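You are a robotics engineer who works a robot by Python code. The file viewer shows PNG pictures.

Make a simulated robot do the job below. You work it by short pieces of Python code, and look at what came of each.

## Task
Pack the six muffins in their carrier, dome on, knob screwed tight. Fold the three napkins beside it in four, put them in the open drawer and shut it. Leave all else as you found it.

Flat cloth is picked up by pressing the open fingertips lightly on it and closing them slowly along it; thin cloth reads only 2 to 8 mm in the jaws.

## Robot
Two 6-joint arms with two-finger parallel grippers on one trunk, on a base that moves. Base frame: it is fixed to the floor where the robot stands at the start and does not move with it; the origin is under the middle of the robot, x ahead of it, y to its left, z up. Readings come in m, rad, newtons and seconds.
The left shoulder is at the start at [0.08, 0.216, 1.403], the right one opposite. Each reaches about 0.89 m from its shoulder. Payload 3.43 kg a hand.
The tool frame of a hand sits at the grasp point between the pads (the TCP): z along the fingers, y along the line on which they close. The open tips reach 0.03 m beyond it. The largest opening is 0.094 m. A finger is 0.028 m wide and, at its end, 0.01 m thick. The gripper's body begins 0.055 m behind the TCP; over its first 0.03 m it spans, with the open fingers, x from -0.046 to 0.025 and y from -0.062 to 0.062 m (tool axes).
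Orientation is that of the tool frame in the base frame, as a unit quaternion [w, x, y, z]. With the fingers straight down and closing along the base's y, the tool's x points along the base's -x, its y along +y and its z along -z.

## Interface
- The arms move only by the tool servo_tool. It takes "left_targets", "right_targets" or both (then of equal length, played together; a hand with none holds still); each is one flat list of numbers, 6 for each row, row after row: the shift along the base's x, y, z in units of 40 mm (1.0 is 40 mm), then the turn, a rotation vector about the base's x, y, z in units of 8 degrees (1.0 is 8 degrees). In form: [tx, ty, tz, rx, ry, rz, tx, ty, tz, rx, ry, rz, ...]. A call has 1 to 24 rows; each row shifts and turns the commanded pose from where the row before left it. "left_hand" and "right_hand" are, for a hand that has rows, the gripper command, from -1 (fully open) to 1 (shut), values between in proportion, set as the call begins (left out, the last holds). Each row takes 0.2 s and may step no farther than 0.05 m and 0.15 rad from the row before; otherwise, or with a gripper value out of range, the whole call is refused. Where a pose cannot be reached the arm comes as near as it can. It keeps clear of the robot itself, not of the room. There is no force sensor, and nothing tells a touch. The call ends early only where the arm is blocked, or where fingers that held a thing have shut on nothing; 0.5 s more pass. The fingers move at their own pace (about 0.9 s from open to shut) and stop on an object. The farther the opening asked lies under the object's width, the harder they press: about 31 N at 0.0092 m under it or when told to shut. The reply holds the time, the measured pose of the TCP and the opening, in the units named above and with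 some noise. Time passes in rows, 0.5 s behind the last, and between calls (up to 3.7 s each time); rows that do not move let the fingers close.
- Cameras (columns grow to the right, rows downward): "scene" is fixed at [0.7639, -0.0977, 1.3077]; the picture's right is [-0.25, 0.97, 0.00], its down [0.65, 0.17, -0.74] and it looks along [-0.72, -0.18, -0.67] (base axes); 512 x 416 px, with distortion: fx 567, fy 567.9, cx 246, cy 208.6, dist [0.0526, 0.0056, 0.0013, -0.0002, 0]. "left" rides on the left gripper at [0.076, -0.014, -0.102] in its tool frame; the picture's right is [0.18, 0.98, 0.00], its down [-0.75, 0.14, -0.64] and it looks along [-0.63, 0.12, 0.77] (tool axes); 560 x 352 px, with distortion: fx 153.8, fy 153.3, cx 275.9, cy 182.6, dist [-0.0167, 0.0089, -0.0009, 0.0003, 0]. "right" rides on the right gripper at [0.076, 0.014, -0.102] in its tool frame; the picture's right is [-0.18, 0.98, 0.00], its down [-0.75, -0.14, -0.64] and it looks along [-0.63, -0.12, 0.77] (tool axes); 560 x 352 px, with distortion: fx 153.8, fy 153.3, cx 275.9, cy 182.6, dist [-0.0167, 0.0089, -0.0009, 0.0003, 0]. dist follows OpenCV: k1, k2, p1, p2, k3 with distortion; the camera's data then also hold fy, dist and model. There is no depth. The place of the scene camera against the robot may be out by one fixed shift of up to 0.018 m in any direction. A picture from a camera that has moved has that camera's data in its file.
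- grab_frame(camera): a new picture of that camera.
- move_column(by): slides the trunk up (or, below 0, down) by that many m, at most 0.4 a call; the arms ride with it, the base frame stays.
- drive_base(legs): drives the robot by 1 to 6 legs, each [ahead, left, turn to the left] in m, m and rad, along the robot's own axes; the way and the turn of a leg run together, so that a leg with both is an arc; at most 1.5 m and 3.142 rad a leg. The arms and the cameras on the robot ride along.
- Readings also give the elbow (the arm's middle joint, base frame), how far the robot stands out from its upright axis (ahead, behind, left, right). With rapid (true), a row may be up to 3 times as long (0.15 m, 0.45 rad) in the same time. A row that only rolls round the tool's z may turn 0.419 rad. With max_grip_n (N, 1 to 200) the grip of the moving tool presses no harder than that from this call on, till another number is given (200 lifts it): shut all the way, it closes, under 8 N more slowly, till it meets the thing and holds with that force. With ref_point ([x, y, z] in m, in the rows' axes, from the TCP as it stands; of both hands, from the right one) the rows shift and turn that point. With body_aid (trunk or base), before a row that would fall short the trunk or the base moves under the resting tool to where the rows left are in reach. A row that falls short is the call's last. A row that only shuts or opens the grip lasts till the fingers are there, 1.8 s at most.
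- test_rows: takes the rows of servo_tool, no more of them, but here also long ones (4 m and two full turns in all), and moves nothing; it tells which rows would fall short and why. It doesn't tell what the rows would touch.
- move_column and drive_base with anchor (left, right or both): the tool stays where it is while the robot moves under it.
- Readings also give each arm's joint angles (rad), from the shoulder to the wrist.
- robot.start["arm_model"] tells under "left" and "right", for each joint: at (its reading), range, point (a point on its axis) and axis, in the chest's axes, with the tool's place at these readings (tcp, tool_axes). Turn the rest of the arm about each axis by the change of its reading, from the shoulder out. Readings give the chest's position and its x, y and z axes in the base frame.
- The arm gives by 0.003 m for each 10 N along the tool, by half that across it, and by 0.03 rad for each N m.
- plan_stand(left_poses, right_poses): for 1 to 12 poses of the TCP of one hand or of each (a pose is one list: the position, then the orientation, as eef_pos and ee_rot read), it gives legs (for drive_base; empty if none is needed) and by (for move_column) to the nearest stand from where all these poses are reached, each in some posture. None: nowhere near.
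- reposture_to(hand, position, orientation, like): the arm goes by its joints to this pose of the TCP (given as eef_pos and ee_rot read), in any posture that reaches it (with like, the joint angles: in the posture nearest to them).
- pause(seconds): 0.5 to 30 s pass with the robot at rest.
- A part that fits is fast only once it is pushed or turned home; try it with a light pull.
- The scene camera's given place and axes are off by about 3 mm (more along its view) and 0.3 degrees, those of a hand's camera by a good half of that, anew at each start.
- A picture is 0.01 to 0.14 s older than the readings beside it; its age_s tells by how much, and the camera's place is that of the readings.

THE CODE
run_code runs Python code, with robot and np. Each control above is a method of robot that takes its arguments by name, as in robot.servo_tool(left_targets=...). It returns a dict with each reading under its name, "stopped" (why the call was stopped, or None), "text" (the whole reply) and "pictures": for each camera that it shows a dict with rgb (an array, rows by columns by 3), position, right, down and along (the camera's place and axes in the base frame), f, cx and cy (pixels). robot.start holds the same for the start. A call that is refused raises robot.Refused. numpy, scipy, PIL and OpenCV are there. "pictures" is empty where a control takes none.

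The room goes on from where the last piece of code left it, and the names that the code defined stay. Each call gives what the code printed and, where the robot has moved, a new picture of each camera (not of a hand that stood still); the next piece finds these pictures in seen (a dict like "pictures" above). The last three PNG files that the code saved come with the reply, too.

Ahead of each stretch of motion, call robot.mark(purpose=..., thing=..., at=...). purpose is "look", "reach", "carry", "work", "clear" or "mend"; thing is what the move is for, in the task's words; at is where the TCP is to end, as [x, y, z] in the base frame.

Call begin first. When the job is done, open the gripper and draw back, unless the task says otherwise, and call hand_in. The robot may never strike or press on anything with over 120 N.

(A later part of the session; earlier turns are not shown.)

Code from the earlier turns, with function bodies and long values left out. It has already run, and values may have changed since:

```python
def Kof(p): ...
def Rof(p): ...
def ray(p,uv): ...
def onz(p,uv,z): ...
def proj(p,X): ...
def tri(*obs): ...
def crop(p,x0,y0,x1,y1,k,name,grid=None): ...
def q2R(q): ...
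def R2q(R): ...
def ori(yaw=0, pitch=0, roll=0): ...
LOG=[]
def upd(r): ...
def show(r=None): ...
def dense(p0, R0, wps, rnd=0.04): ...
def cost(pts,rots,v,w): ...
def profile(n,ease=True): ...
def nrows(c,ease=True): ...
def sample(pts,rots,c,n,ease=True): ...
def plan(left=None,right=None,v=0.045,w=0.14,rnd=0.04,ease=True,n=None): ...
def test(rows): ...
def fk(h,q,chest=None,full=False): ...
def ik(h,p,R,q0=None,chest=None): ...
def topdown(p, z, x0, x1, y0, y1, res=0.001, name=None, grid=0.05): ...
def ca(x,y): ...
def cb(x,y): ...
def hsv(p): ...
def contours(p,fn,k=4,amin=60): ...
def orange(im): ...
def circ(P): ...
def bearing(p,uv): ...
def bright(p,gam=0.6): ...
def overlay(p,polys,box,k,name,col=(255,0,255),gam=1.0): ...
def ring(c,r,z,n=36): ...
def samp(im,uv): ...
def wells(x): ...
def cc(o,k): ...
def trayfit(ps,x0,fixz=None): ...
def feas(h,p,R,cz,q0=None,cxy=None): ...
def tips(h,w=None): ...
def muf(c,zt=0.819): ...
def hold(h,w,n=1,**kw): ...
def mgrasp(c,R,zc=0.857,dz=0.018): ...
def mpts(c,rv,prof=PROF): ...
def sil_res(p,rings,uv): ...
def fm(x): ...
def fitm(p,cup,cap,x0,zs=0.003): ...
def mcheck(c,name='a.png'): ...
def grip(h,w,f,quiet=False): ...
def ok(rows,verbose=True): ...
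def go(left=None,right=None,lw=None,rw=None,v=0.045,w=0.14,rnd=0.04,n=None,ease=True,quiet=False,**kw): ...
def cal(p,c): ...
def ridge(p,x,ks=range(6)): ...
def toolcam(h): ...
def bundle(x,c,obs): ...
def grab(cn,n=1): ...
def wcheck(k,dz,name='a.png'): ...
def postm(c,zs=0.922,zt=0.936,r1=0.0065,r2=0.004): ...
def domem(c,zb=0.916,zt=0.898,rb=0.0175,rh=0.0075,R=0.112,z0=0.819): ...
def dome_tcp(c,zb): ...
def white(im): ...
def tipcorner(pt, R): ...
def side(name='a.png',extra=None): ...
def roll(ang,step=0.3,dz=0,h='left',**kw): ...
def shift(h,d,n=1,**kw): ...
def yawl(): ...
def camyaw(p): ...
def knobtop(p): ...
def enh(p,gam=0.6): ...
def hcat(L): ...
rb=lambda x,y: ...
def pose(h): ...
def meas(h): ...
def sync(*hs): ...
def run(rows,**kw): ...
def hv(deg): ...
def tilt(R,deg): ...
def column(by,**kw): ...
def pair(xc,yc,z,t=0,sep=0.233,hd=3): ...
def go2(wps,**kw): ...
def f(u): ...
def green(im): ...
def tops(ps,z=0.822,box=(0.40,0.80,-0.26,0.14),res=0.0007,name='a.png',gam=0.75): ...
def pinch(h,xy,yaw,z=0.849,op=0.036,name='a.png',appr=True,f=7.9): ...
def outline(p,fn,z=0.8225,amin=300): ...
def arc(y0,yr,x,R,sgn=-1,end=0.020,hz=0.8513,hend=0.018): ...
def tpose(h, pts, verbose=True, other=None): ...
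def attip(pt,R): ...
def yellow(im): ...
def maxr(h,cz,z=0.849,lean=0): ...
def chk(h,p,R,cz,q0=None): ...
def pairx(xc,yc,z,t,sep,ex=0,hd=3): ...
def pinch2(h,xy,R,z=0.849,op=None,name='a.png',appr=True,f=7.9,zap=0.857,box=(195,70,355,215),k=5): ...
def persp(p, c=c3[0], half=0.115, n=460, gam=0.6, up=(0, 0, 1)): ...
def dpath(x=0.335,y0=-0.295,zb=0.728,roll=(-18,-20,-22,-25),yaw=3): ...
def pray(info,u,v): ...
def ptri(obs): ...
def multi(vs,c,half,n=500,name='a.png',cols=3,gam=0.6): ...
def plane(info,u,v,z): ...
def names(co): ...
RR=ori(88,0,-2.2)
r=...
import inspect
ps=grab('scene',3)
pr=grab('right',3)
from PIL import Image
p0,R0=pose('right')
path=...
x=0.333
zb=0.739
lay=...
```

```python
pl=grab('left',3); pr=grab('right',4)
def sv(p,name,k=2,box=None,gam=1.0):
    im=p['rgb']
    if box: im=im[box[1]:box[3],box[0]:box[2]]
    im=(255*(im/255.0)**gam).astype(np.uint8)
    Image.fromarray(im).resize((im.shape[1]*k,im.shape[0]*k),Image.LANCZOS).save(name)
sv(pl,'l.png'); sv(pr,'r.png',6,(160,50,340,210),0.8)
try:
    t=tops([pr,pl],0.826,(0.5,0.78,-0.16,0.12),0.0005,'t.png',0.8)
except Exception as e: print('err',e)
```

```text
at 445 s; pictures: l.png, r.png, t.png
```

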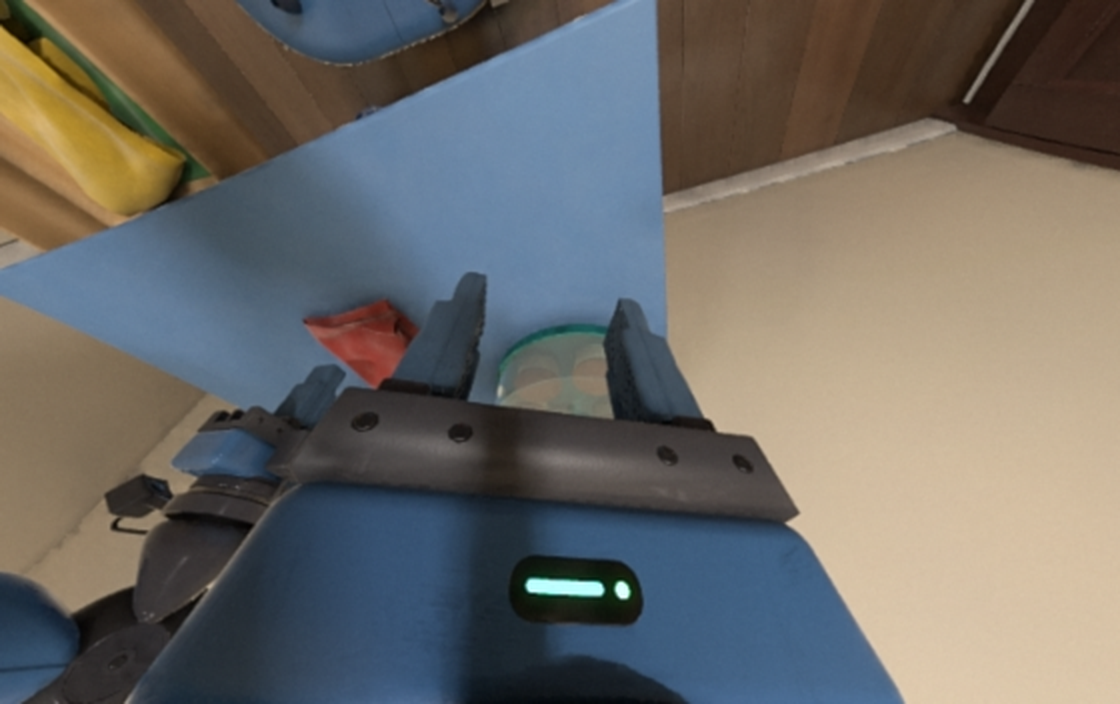

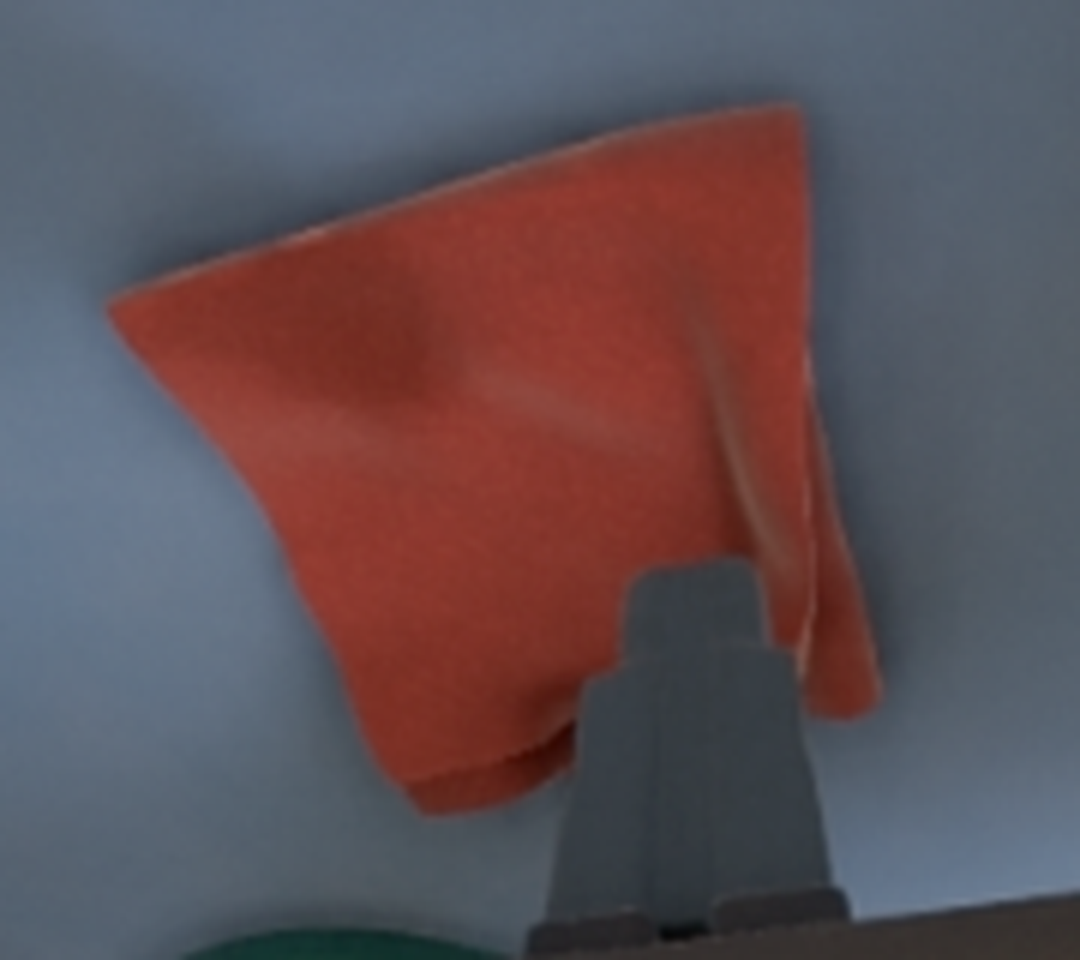

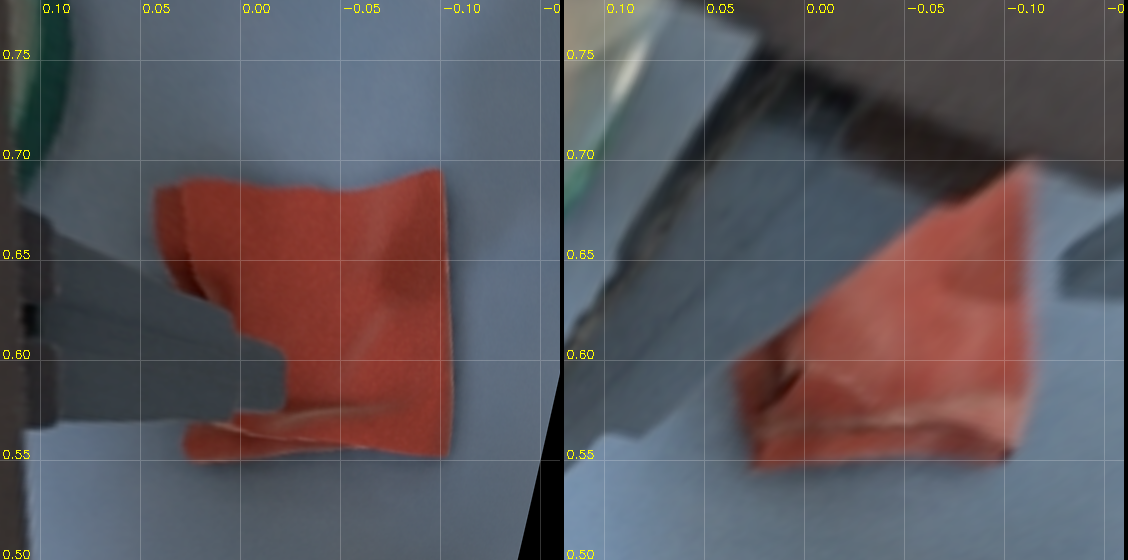

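```python
import dis,io
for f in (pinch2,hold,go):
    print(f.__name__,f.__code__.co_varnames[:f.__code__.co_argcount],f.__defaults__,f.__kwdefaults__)
s=io.StringIO(); dis.dis(pinch2,file=s)
out=[]
for ins in dis.get_instructions(pinch2):
    if ins.opname in('LOAD_CONST','LOAD_GLOBAL','LOAD_FAST','STORE_FAST','LOAD_ATTR','LOAD_METHOD','BINARY_OP','KW_NAMES','COMPARE_OP') or ins.opname.startswith('CALL'):
        out.append((ins.argrepr or ins.opname) if ins.opname!='STORE_FAST' else '=>'+ins.argrepr+'\n')
print(' '.join(out))
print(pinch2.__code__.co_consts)
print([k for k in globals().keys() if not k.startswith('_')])
```

```text
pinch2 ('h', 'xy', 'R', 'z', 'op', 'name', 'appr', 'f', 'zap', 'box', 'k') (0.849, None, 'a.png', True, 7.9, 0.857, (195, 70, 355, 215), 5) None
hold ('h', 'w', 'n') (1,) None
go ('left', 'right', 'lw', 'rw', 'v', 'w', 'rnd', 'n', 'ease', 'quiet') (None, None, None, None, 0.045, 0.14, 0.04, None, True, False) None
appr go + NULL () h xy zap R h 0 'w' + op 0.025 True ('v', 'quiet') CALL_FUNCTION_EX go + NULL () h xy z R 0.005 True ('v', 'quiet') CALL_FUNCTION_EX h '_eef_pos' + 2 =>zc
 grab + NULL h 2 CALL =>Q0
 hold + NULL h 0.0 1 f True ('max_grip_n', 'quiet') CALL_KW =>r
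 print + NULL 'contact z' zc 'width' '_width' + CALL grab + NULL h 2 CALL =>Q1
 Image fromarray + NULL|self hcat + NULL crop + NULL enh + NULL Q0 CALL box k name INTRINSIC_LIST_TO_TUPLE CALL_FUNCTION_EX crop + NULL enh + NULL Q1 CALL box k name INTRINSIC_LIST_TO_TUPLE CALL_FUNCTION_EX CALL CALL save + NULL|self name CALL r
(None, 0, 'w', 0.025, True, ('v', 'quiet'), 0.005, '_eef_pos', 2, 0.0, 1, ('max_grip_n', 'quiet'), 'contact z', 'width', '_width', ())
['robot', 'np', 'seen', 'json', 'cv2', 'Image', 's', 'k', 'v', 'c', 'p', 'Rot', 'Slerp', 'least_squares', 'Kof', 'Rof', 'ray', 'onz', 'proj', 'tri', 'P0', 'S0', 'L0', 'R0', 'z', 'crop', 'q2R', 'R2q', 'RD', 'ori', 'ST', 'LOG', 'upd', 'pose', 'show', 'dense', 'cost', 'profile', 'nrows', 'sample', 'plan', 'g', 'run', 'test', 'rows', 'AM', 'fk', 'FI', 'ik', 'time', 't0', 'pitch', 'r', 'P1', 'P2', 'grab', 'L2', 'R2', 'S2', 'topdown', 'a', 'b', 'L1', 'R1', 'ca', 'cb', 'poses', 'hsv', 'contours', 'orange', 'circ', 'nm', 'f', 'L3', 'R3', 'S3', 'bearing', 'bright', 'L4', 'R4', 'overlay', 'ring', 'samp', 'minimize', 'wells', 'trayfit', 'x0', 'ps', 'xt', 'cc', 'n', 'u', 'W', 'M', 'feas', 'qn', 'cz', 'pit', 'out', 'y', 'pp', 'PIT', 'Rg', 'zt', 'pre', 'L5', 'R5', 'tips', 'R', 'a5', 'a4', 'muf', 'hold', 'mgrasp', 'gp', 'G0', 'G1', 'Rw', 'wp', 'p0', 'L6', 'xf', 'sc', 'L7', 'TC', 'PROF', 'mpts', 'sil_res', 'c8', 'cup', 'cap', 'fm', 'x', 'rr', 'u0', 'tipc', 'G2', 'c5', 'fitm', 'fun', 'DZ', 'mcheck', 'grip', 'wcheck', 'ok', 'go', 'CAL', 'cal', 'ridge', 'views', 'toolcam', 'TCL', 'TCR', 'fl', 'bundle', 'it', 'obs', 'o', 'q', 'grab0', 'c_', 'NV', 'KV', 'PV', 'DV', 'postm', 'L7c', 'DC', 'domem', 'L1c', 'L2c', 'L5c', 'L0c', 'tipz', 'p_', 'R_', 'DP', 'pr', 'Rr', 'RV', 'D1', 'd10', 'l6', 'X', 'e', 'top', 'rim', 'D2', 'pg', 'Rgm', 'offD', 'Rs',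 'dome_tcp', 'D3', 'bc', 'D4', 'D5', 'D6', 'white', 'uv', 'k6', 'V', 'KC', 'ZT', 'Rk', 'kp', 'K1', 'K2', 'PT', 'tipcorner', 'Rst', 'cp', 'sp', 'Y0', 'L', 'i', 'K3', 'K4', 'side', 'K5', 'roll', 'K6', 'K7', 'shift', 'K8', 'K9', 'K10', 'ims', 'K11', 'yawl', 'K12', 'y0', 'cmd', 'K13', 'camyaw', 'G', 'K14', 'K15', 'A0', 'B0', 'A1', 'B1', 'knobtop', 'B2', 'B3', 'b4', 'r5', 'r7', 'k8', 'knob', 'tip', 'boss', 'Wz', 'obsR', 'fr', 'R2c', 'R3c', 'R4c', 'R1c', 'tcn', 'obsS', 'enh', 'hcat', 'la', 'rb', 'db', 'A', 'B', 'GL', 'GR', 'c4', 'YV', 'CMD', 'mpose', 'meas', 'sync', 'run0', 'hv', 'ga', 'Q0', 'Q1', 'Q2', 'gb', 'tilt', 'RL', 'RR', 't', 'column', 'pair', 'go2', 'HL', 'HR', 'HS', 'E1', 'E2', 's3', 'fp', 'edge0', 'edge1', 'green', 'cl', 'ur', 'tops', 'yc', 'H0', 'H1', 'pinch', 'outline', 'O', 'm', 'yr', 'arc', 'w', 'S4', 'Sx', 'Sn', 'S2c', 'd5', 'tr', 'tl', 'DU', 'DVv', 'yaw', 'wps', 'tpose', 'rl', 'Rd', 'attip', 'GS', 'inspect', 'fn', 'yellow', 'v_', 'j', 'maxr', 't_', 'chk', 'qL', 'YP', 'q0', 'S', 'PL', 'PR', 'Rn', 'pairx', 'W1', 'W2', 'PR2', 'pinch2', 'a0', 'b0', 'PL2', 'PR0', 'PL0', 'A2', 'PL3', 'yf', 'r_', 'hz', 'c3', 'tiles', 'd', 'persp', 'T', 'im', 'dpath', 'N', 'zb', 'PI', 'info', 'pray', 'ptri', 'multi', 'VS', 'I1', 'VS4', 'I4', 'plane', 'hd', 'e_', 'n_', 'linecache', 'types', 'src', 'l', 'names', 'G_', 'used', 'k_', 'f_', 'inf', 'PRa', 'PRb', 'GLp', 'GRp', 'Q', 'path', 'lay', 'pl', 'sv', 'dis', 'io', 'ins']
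at 445 s; pictures: none, as the robot has not moved
```

```python
print(type(LOG),len(LOG))
e=LOG[-1]
print(type(e), list(e.keys()) if isinstance(e,dict) else e)
def ypr_of(q):
    R=q2R(q); 
    return R
for e in LOG:
    if isinstance(e,dict) and e.get('time_s',0)>195:
        print(round(e['time_s'],1),'R',np.round(e['right_eef_pos'],4),e['right_width'],'| L',np.round(e['left_eef_pos'],3),e['left_width'], 'STOP' if e.get('stopped') else '')
```

```text
<class 'list'> 0
Traceback (most recent call last):
  File "code199", line 2, in <module>
    e=LOG[-1]
      ~~~^^^^
IndexError: list index out of range
at 445 s; pictures: none, as the robot has not moved
```

```python
robot.mark(purpose='mend',thing='red napkin',at=[0.5765,-0.036,0.849])
Rp=ori(90,0,-2.5)
xy=(0.5765,-0.036)
r=go(right=[([xy[0],xy[1],0.868],Rp)],rw=0.062,v=0.016,max_grip_n=200,quiet=True)
show()
pr=grab('right',3)
t=tops([pr],0.824,(0.5,0.72,-0.14,0.06),0.0004,'t.png',0.8)
sv(pr,'r.png',5,(150,50,370,220),0.8)
```

```text
t 446.8 stopped None
  left [0.4703, 0.2498, 1.0193] ypr [-24.8  10.   -0.3] w 0.0605 q [0.36, -0.236, 0.0, 2.185, 0.131, -1.827, -0.747] elb [0.149, 0.159, 1.139]
  right [0.5762, -0.0356, 0.8685] ypr [89.8  0.  -2.8] w 0.0623 q [-0.536, 0.251, 0.0, 1.171, -0.024, -1.381, -1.033] elb [0.3, -0.192, 1.158]
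at 447 s; pictures: scene, right, t.png, r.png
```

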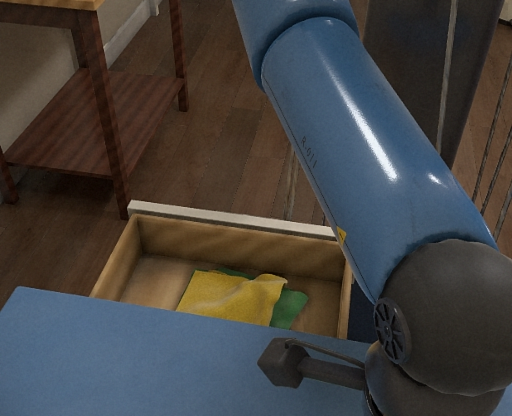

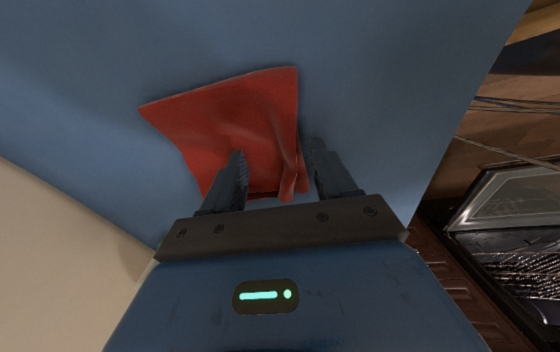

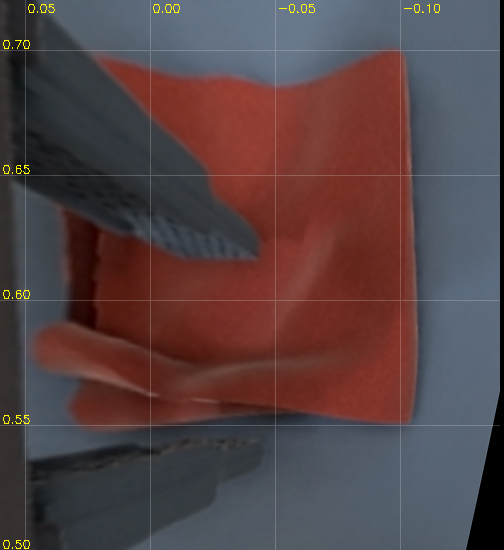

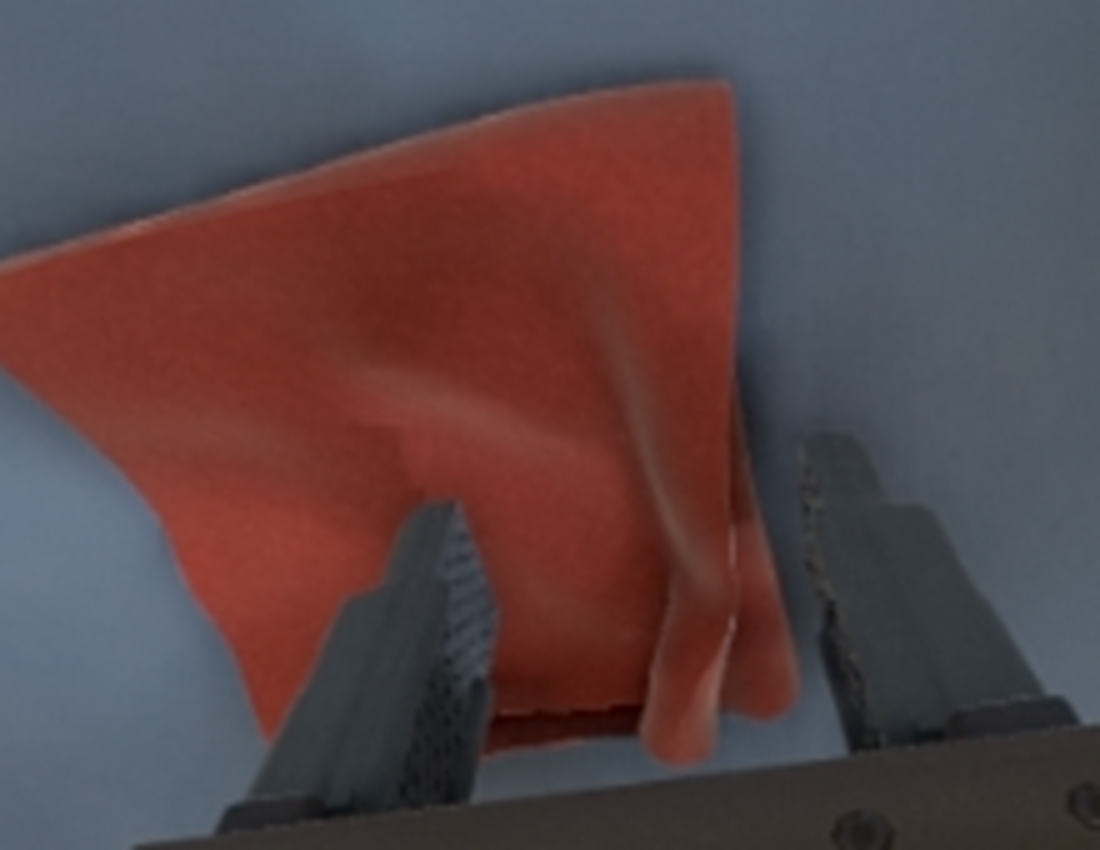

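```python
r=go(right=[([xy[0],xy[1],0.8492],Rp)],rw=0.062,v=0.009,quiet=True)
print('z',r['right_eef_pos'])
Q0=grab('right',2)
r=hold('right',0.0,1,max_grip_n=7.9,quiet=True)
print(r['right_eef_pos'],r['right_width'],r['time_s'],r['stopped'])
Q1=grab('right',3); pl=grab('left',3)
sv(Q0,'a.png',5,(170,50,350,220),0.8); sv(Q1,'b.png',5,(170,50,350,220),0.8); sv(pl,'l.png',8,(130,130,240,220),0.8)
```

```text
right off command by [-0.0003  0.0003  0.0023]
z [0.5762, -0.0357, 0.8515]
right off command by [0.0002 0.0006 0.0025]
[0.5767, -0.0354, 0.8517] 0.0099 452.6 None
at 453 s; pictures: scene, right, a.png, b.png, l.png
```

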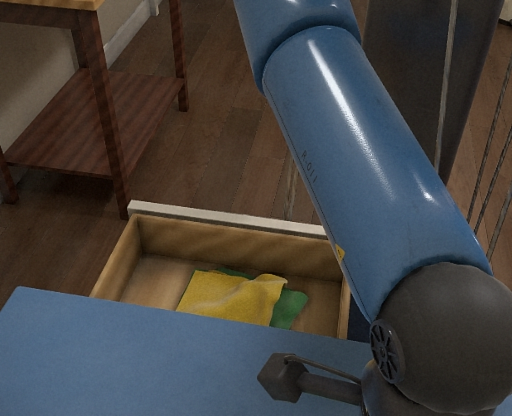

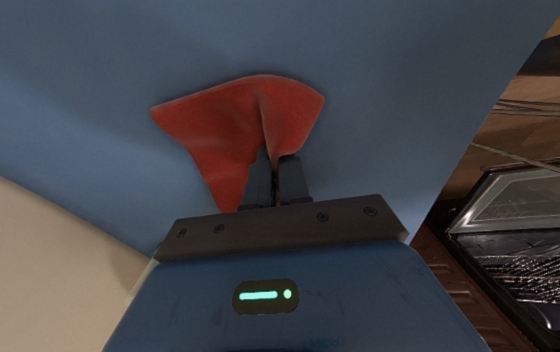

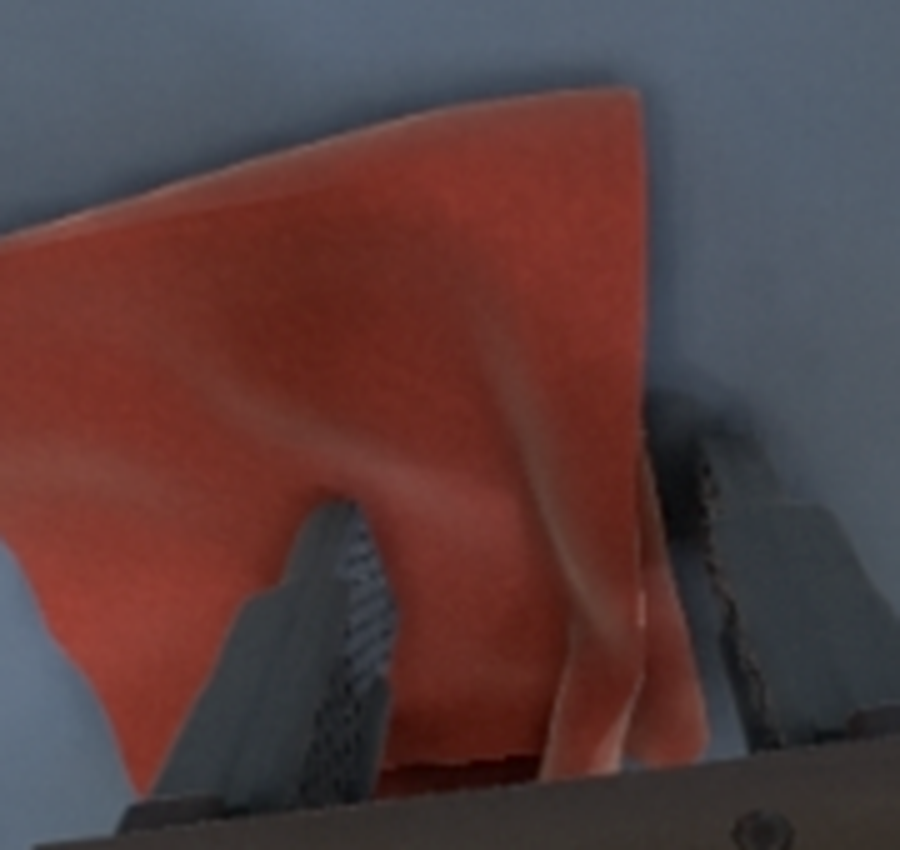

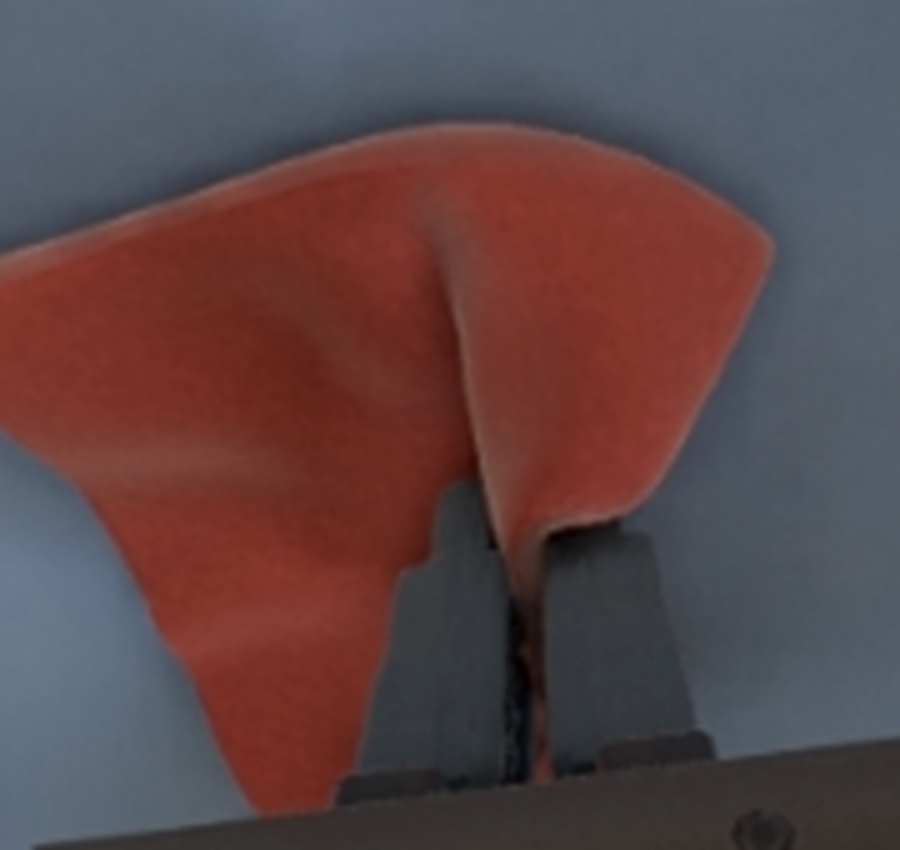

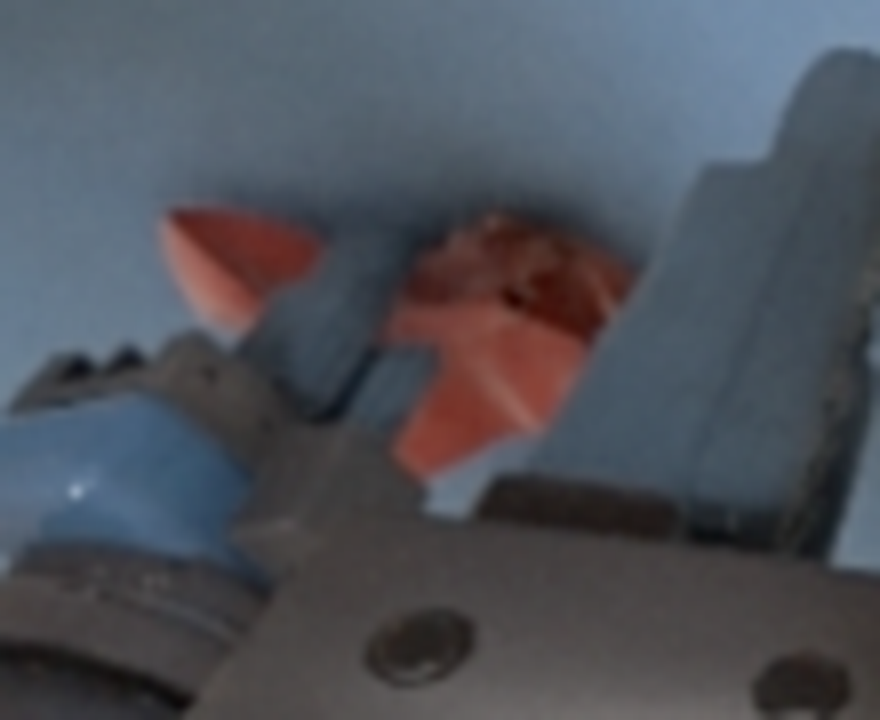

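```python
robot.mark(purpose='carry',thing='red napkin',at=[0.331,-0.164,0.785])
r=go(right=[([xy[0],xy[1],0.852],Rp)],rw=0.0,n=2,max_grip_n=13,quiet=True)
print(r['right_eef_pos'],r['right_width'],r['time_s'],r['stopped'])
r=go(right=[([xy[0]+0.003,xy[1],0.90],Rp)],rw=0.0,v=0.016,quiet=True)
print(r['right_eef_pos'],r['right_width'],r['time_s'],r['stopped'])
Q1=grab('right',3); pl=grab('left',3)
sv(Q1,'b.png',5,(170,50,350,220),0.8); sv(pl,'l.png',8,(130,130,240,220),0.8)
```

```text
[0.5762, -0.0364, 0.8523] 0.0065 453.6 None
[0.5795, -0.0365, 0.9001] 0.0065 455.5 None
at 455 s; pictures: scene, right, b.png, l.png
```

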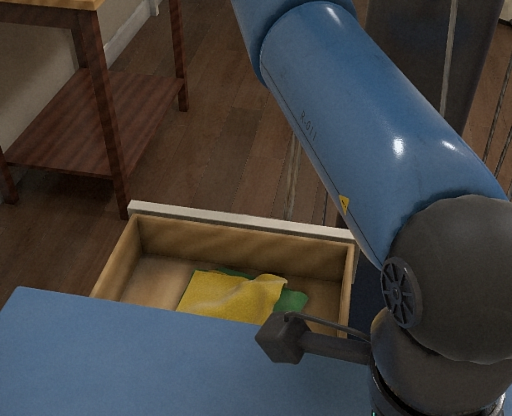

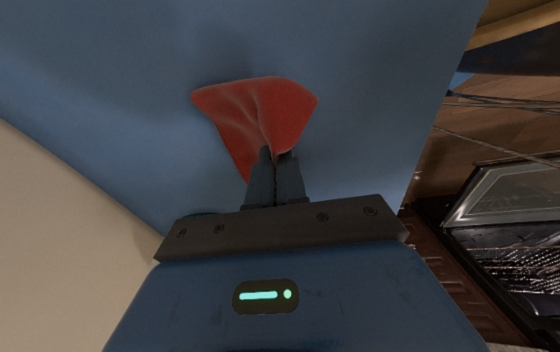

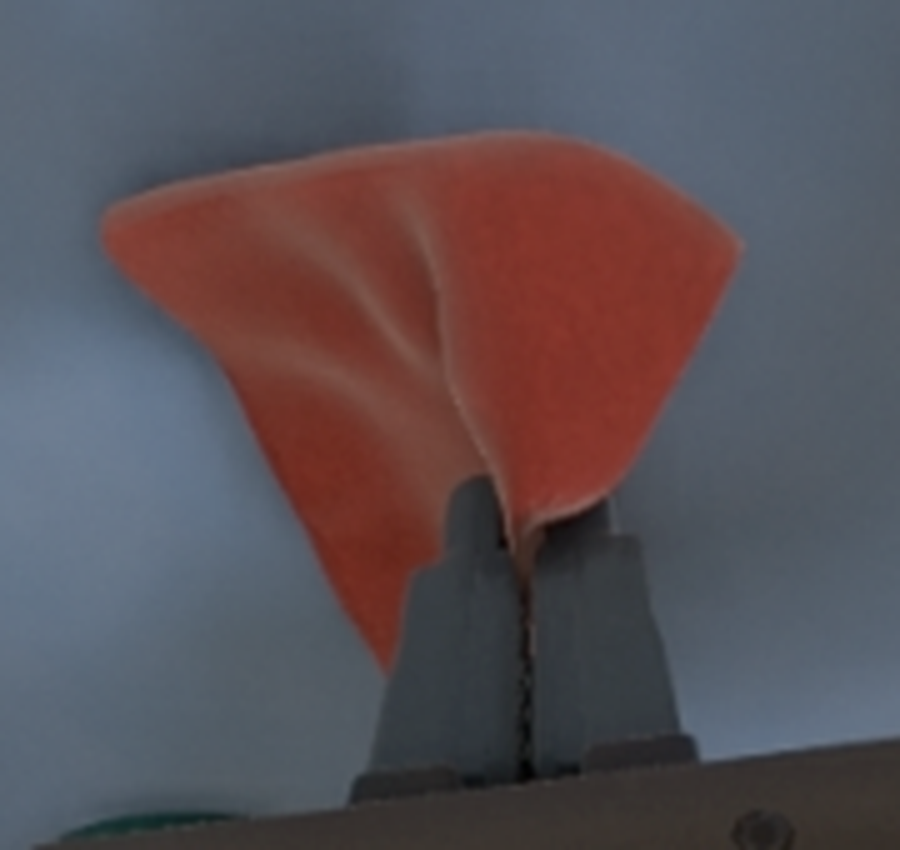

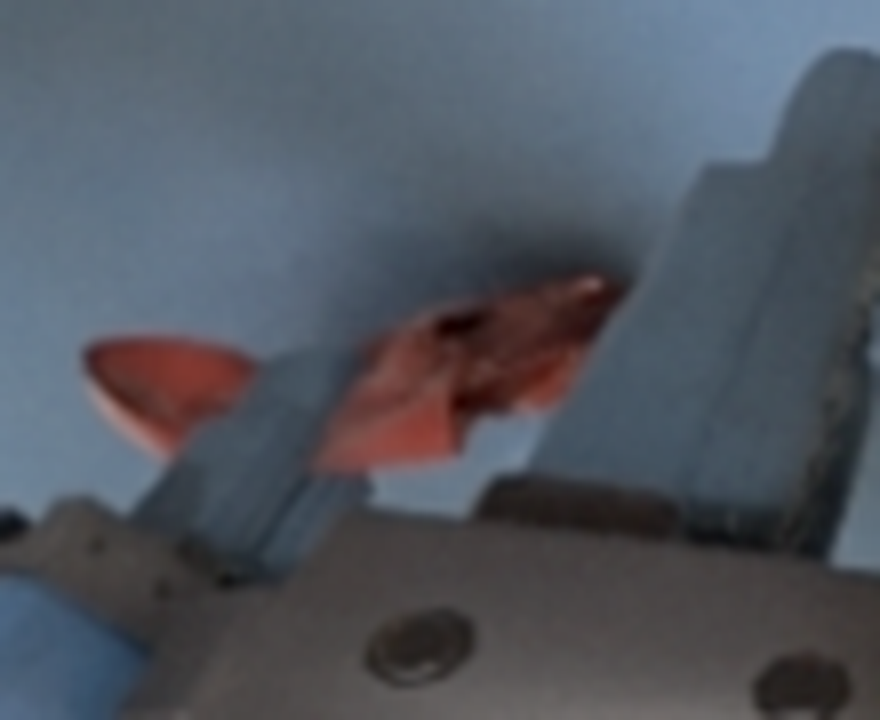

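```python
path=[([0.578,-0.05,0.945],tilt(ori(89),3)),([0.555,-0.145,0.995],tilt(ori(78),8)),([0.44,-0.225,1.0],ori(32,14,-10)),attip((0.352,-0.27,0.955),ori(6,7,-15))]
r=go(right=path,v=0.035,w=0.11,rw=0,quiet=True)
show()
Q1=grab('right',3); pl=grab('left',3); ps=grab('scene',3)
sv(Q1,'b.png',4,(130,20,400,220),0.8); sv(pl,'l.png',4,(0,0,260,220),0.8); sv(ps,'s.png',4,(80,100,380,370),0.8)
```

```text
t 459.5 stopped None
  left [0.4702, 0.2497, 1.0193] ypr [-24.8  10.   -0.3] w 0.0605 q [0.36, -0.236, 0.0, 2.185, 0.131, -1.827, -0.747] elb [0.149, 0.159, 1.139]
  right [0.3469, -0.2628, 0.9838] ypr [  6.3   6.9 -15.1] w 0.0065 q [-0.34, -0.642, 0.0, 2.307, -0.284, -1.607, 0.223] elb [0.015, -0.317, 1.187]
at 460 s; pictures: scene, right, b.png, l.png, s.png
```

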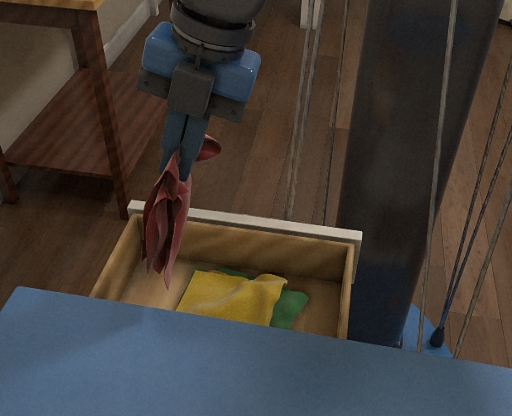

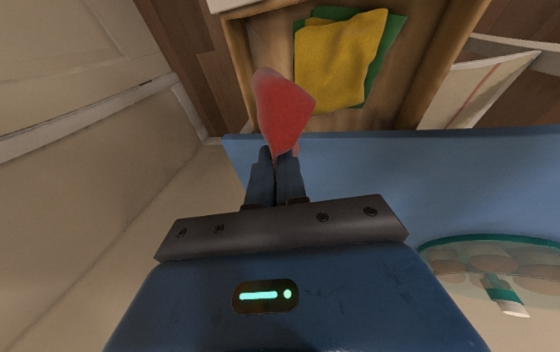

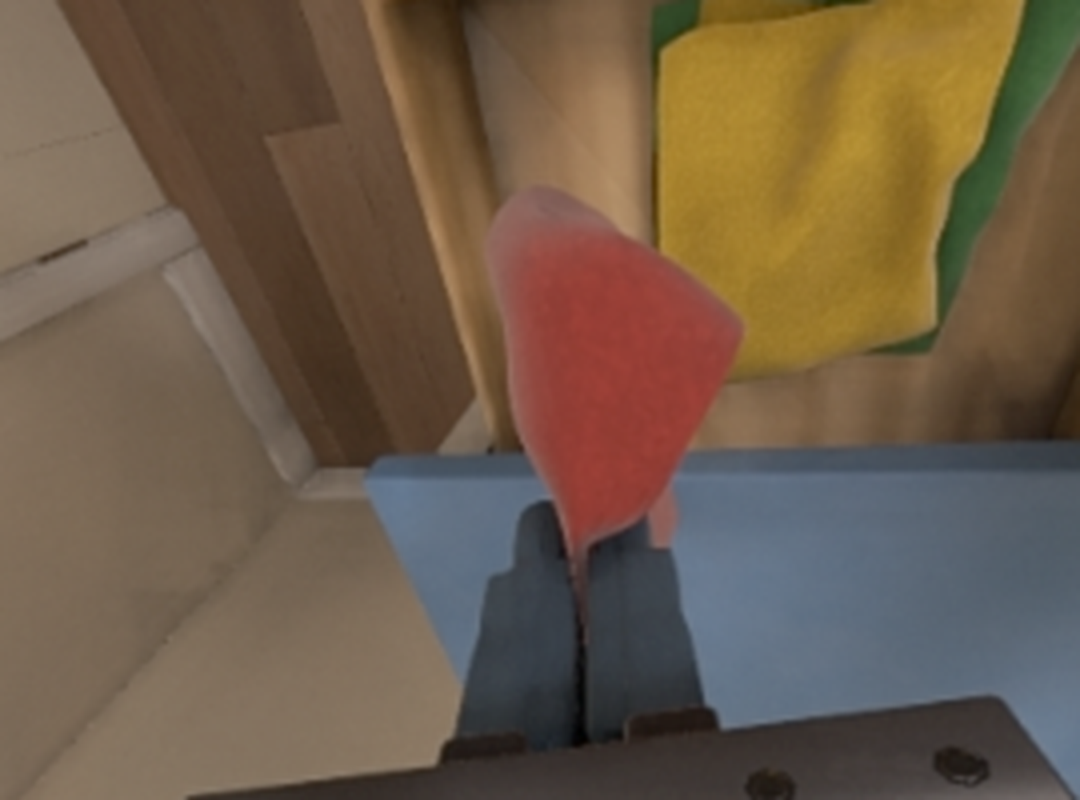

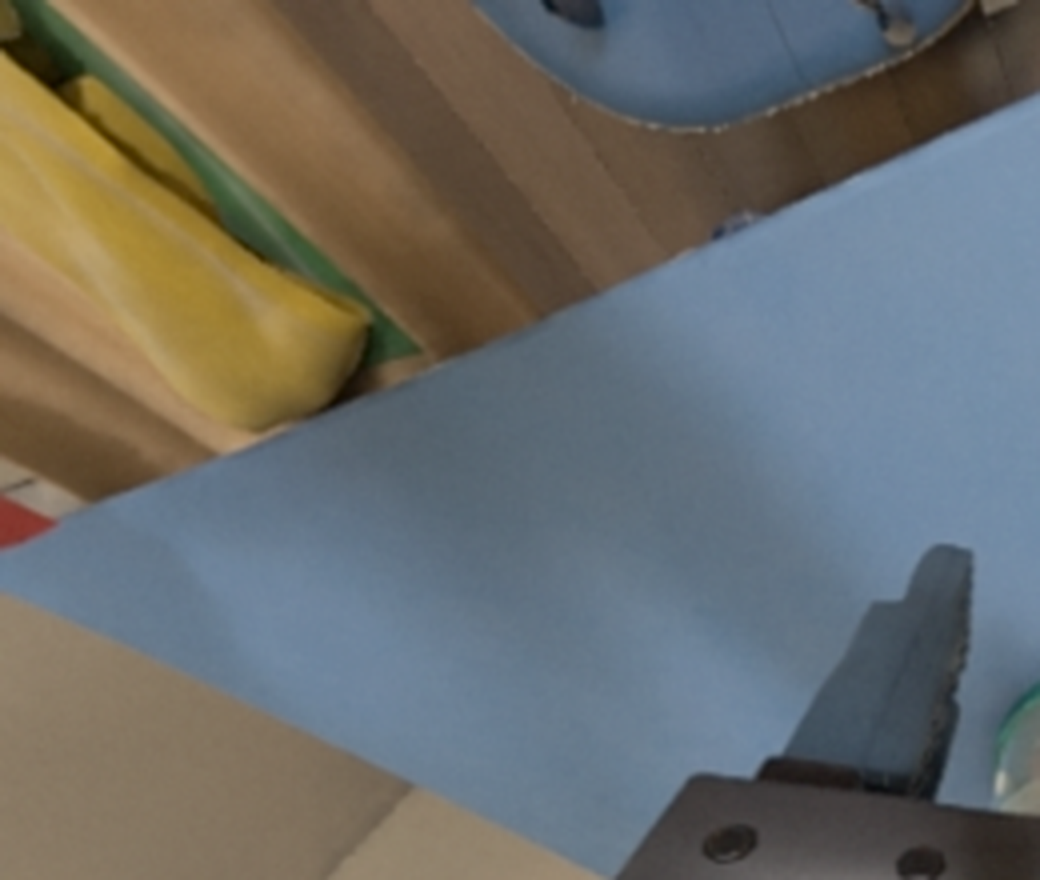

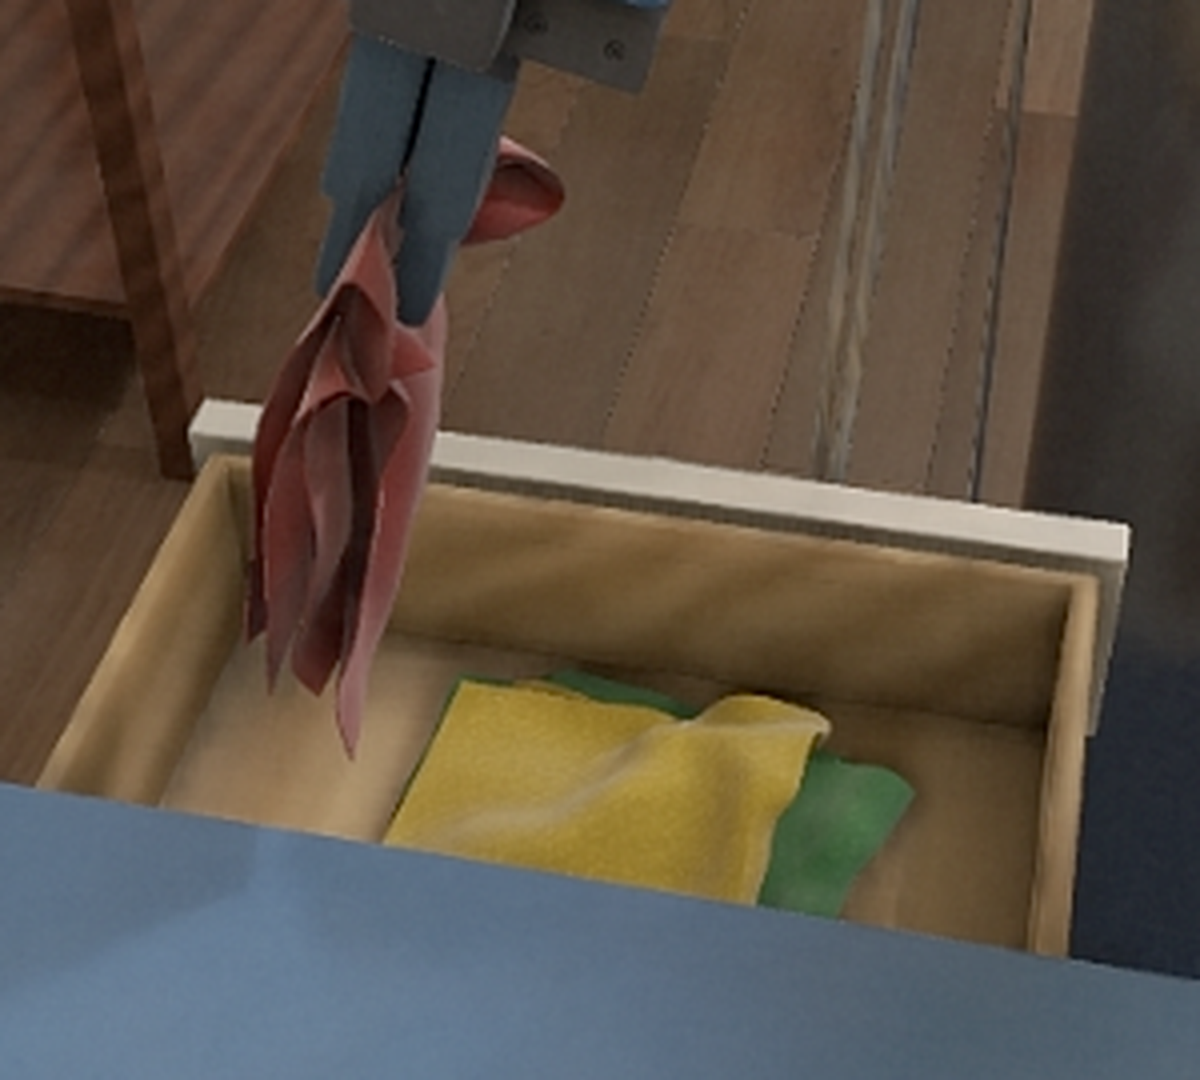

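```python
def onx(p,u,v,x):
    a=onz(p,(u,v),0.8) if False else None
    return a
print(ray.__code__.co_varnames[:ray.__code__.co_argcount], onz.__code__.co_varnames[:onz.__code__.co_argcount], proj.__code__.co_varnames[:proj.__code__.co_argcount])
pts=[(248,640),(270,692),(320,696),(352,760),(565,195),(345,285),(355,397),(432,367),(410,323),(320,295)]
for u,v_ in pts:
    uu,vv=80+u/4-0.375,100+v_/4-0.375
    try:
        A_=onz(ps,uu,vv,0.8); B_=onz(ps,uu,vv,0.9)
    except TypeError:
        A_=onz(ps,(uu,vv),0.8); B_=onz(ps,(uu,vv),0.9)
    A_=np.ravel(A_);B_=np.ravel(B_)
    o=[]
    for x_ in (0.29,0.366,0.40,0.42,0.44):
        t_=(x_-A_[0])/(B_[0]-A_[0]); o.append(np.round(A_+t_*(B_-A_),3).tolist())
    print((u,v_),o)
```

```text
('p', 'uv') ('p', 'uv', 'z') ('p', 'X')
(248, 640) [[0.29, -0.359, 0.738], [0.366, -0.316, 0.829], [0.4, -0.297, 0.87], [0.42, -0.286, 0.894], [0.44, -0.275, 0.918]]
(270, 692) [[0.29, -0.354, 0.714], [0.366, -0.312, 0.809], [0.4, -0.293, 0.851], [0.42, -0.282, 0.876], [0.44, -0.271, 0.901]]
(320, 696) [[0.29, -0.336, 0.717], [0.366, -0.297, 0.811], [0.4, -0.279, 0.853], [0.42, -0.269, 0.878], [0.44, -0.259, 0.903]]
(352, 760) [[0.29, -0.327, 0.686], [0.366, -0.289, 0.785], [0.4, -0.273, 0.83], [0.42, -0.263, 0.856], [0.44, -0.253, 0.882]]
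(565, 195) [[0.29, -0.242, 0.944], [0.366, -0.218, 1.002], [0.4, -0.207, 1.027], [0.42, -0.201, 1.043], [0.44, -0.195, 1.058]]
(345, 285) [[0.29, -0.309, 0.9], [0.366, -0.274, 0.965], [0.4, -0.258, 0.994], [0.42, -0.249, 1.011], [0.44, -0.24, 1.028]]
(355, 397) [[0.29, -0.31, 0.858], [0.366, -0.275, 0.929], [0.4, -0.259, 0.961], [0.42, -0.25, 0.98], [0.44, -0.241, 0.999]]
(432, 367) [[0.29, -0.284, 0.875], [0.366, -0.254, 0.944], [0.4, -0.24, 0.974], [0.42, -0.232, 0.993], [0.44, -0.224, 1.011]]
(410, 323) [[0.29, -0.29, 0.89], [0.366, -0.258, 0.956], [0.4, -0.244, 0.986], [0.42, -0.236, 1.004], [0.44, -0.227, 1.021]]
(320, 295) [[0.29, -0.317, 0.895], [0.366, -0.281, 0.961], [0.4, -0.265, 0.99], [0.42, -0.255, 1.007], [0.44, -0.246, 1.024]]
at 460 s; pictures: none, as the robot has not moved
```

```python
x=0.335; zb=0.737
lay=[attip((x,-0.263,zb+0.165),ori(3,2,-16)),attip((x,-0.256,zb+0.121),ori(3,2,-18)),attip((x-0.001,-0.235,zb+0.091),ori(3,2,-21)),attip((x-0.002,-0.202,zb+0.054),ori(3,2,-24)),attip((x-0.003,-0.174,zb+0.019),ori(3,2,-26))]
r=go(right=lay,v=0.022,rw=0,quiet=True)
show()
Q1=grab('right',3); ps=grab('scene',3)
sv(Q1,'b.png',4,(130,20,400,220),0.8); sv(ps,'s.png',4,(80,130,380,370),0.8)
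```

```text
t 462.5 stopped None
  left [0.4702, 0.2499, 1.0192] ypr [-24.8  10.   -0.3] w 0.0605 q [0.358, -0.236, 0.0, 2.185, 0.131, -1.827, -0.747] elb [0.149, 0.159, 1.139]
  right [0.3295, -0.1605, 0.7831] ypr [  3.1   1.8 -26.1] w 0.0065 q [-0.974, -0.229, 0.0, 1.351, -0.295, -1.482, 1.004] elb [0.166, -0.294, 1.138]
at 463 s; pictures: scene, right, b.png, s.png
```

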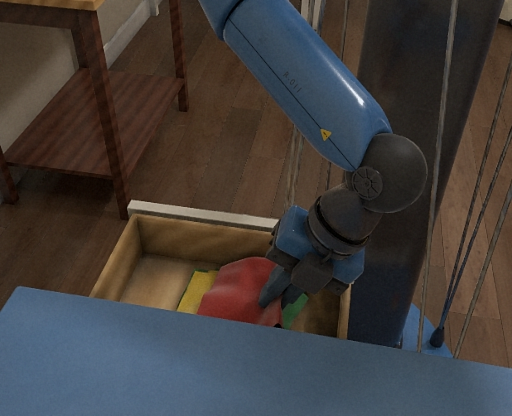

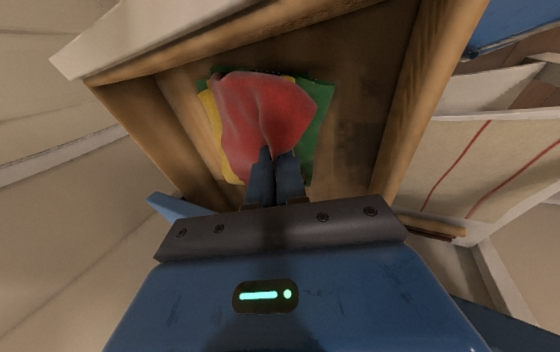

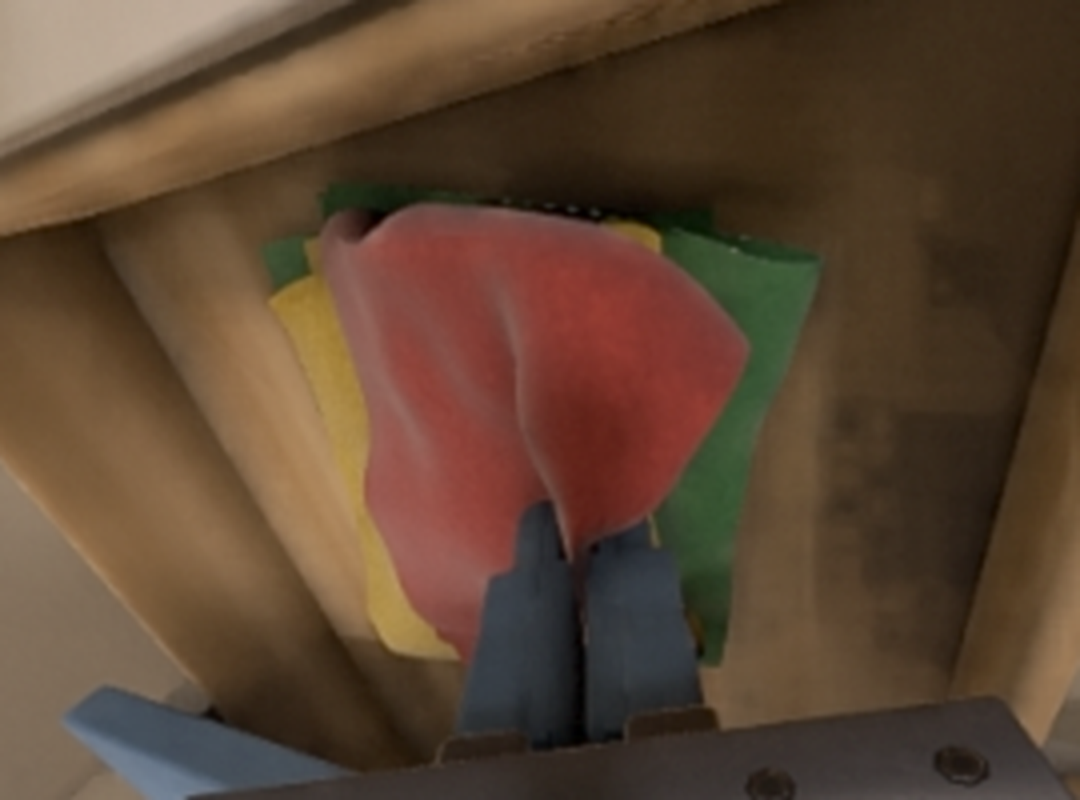

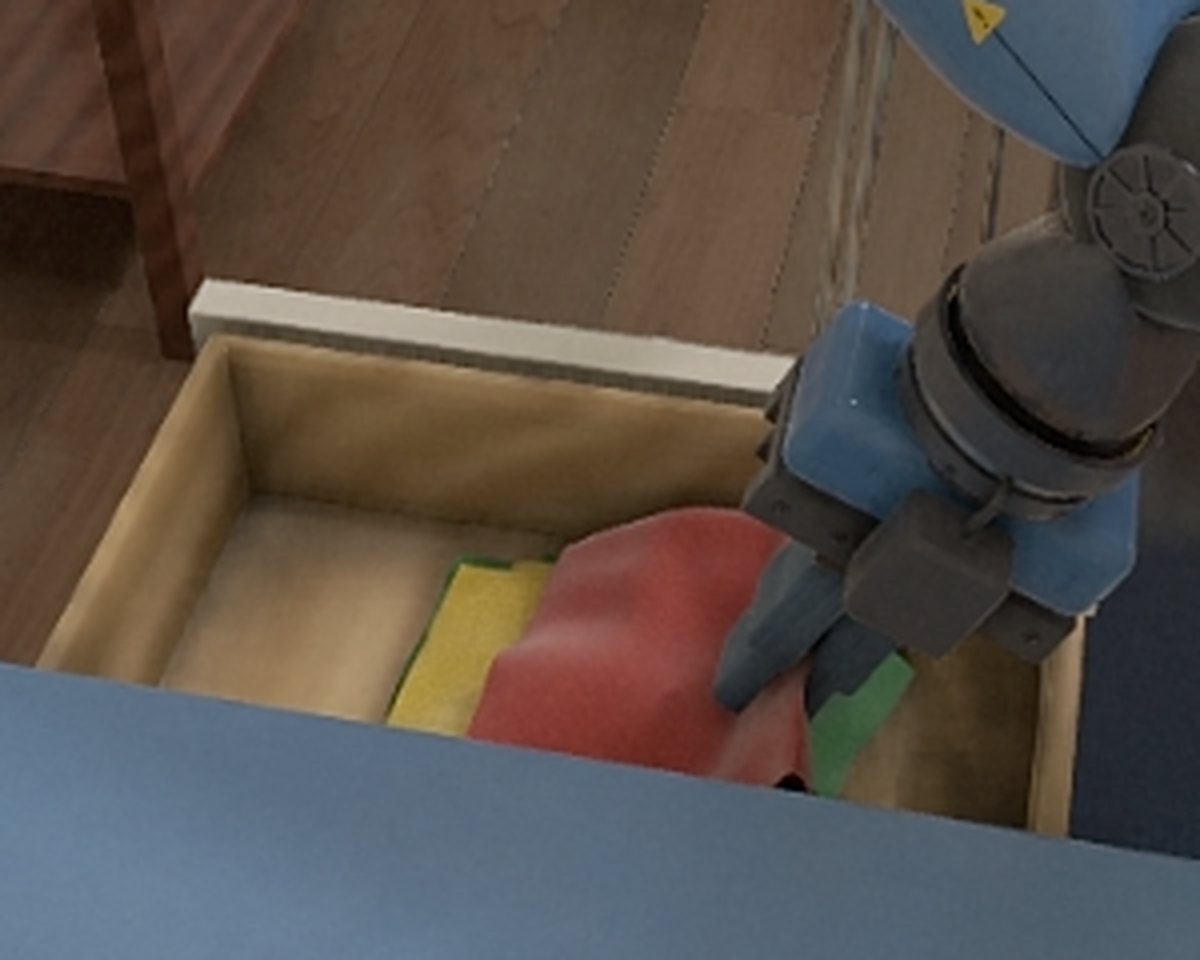

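```python
robot.mark(purpose='clear',thing='red napkin',at=[0.35,-0.2,0.90])
r=hold('right',0.022,2,max_grip_n=200,quiet=True)
print(r['right_width'],r['stopped'])
w1=attip((x-0.004,-0.148,zb+0.018),ori(3,2,-26))
w2=attip((x-0.002,-0.146,zb+0.05),ori(3,2,-22))
r=go(right=[w1,w2,([0.345,-0.19,0.90],ori(3,0,-8))],v=0.022,rw=0.022,rnd=0.012,quiet=True)
show()
Q1=grab('right',3); ps=grab('scene',3); pl=grab('left',3)
sv(Q1,'b.png',5,(170,0,400,170),0.8); sv(ps,'s.png',4,(80,180,380,370),0.8); sv(pl,'l.png',6,(0,0,160,140),0.8)
```

```text
0.0217 None
t 465.8 stopped None
  left [0.4702, 0.2497, 1.0193] ypr [-24.8  10.   -0.3] w 0.0605 q [0.36, -0.236, 0.0, 2.185, 0.131, -1.827, -0.747] elb [0.149, 0.159, 1.139]
  right [0.344, -0.1905, 0.9003] ypr [ 3.2 -0.1 -7.8] w 0.0217 q [-0.559, -0.489, 0.0, 1.991, -0.119, -1.569, 0.503] elb [0.075, -0.328, 1.162]
at 466 s; pictures: scene, right, b.png, s.png, l.png
```

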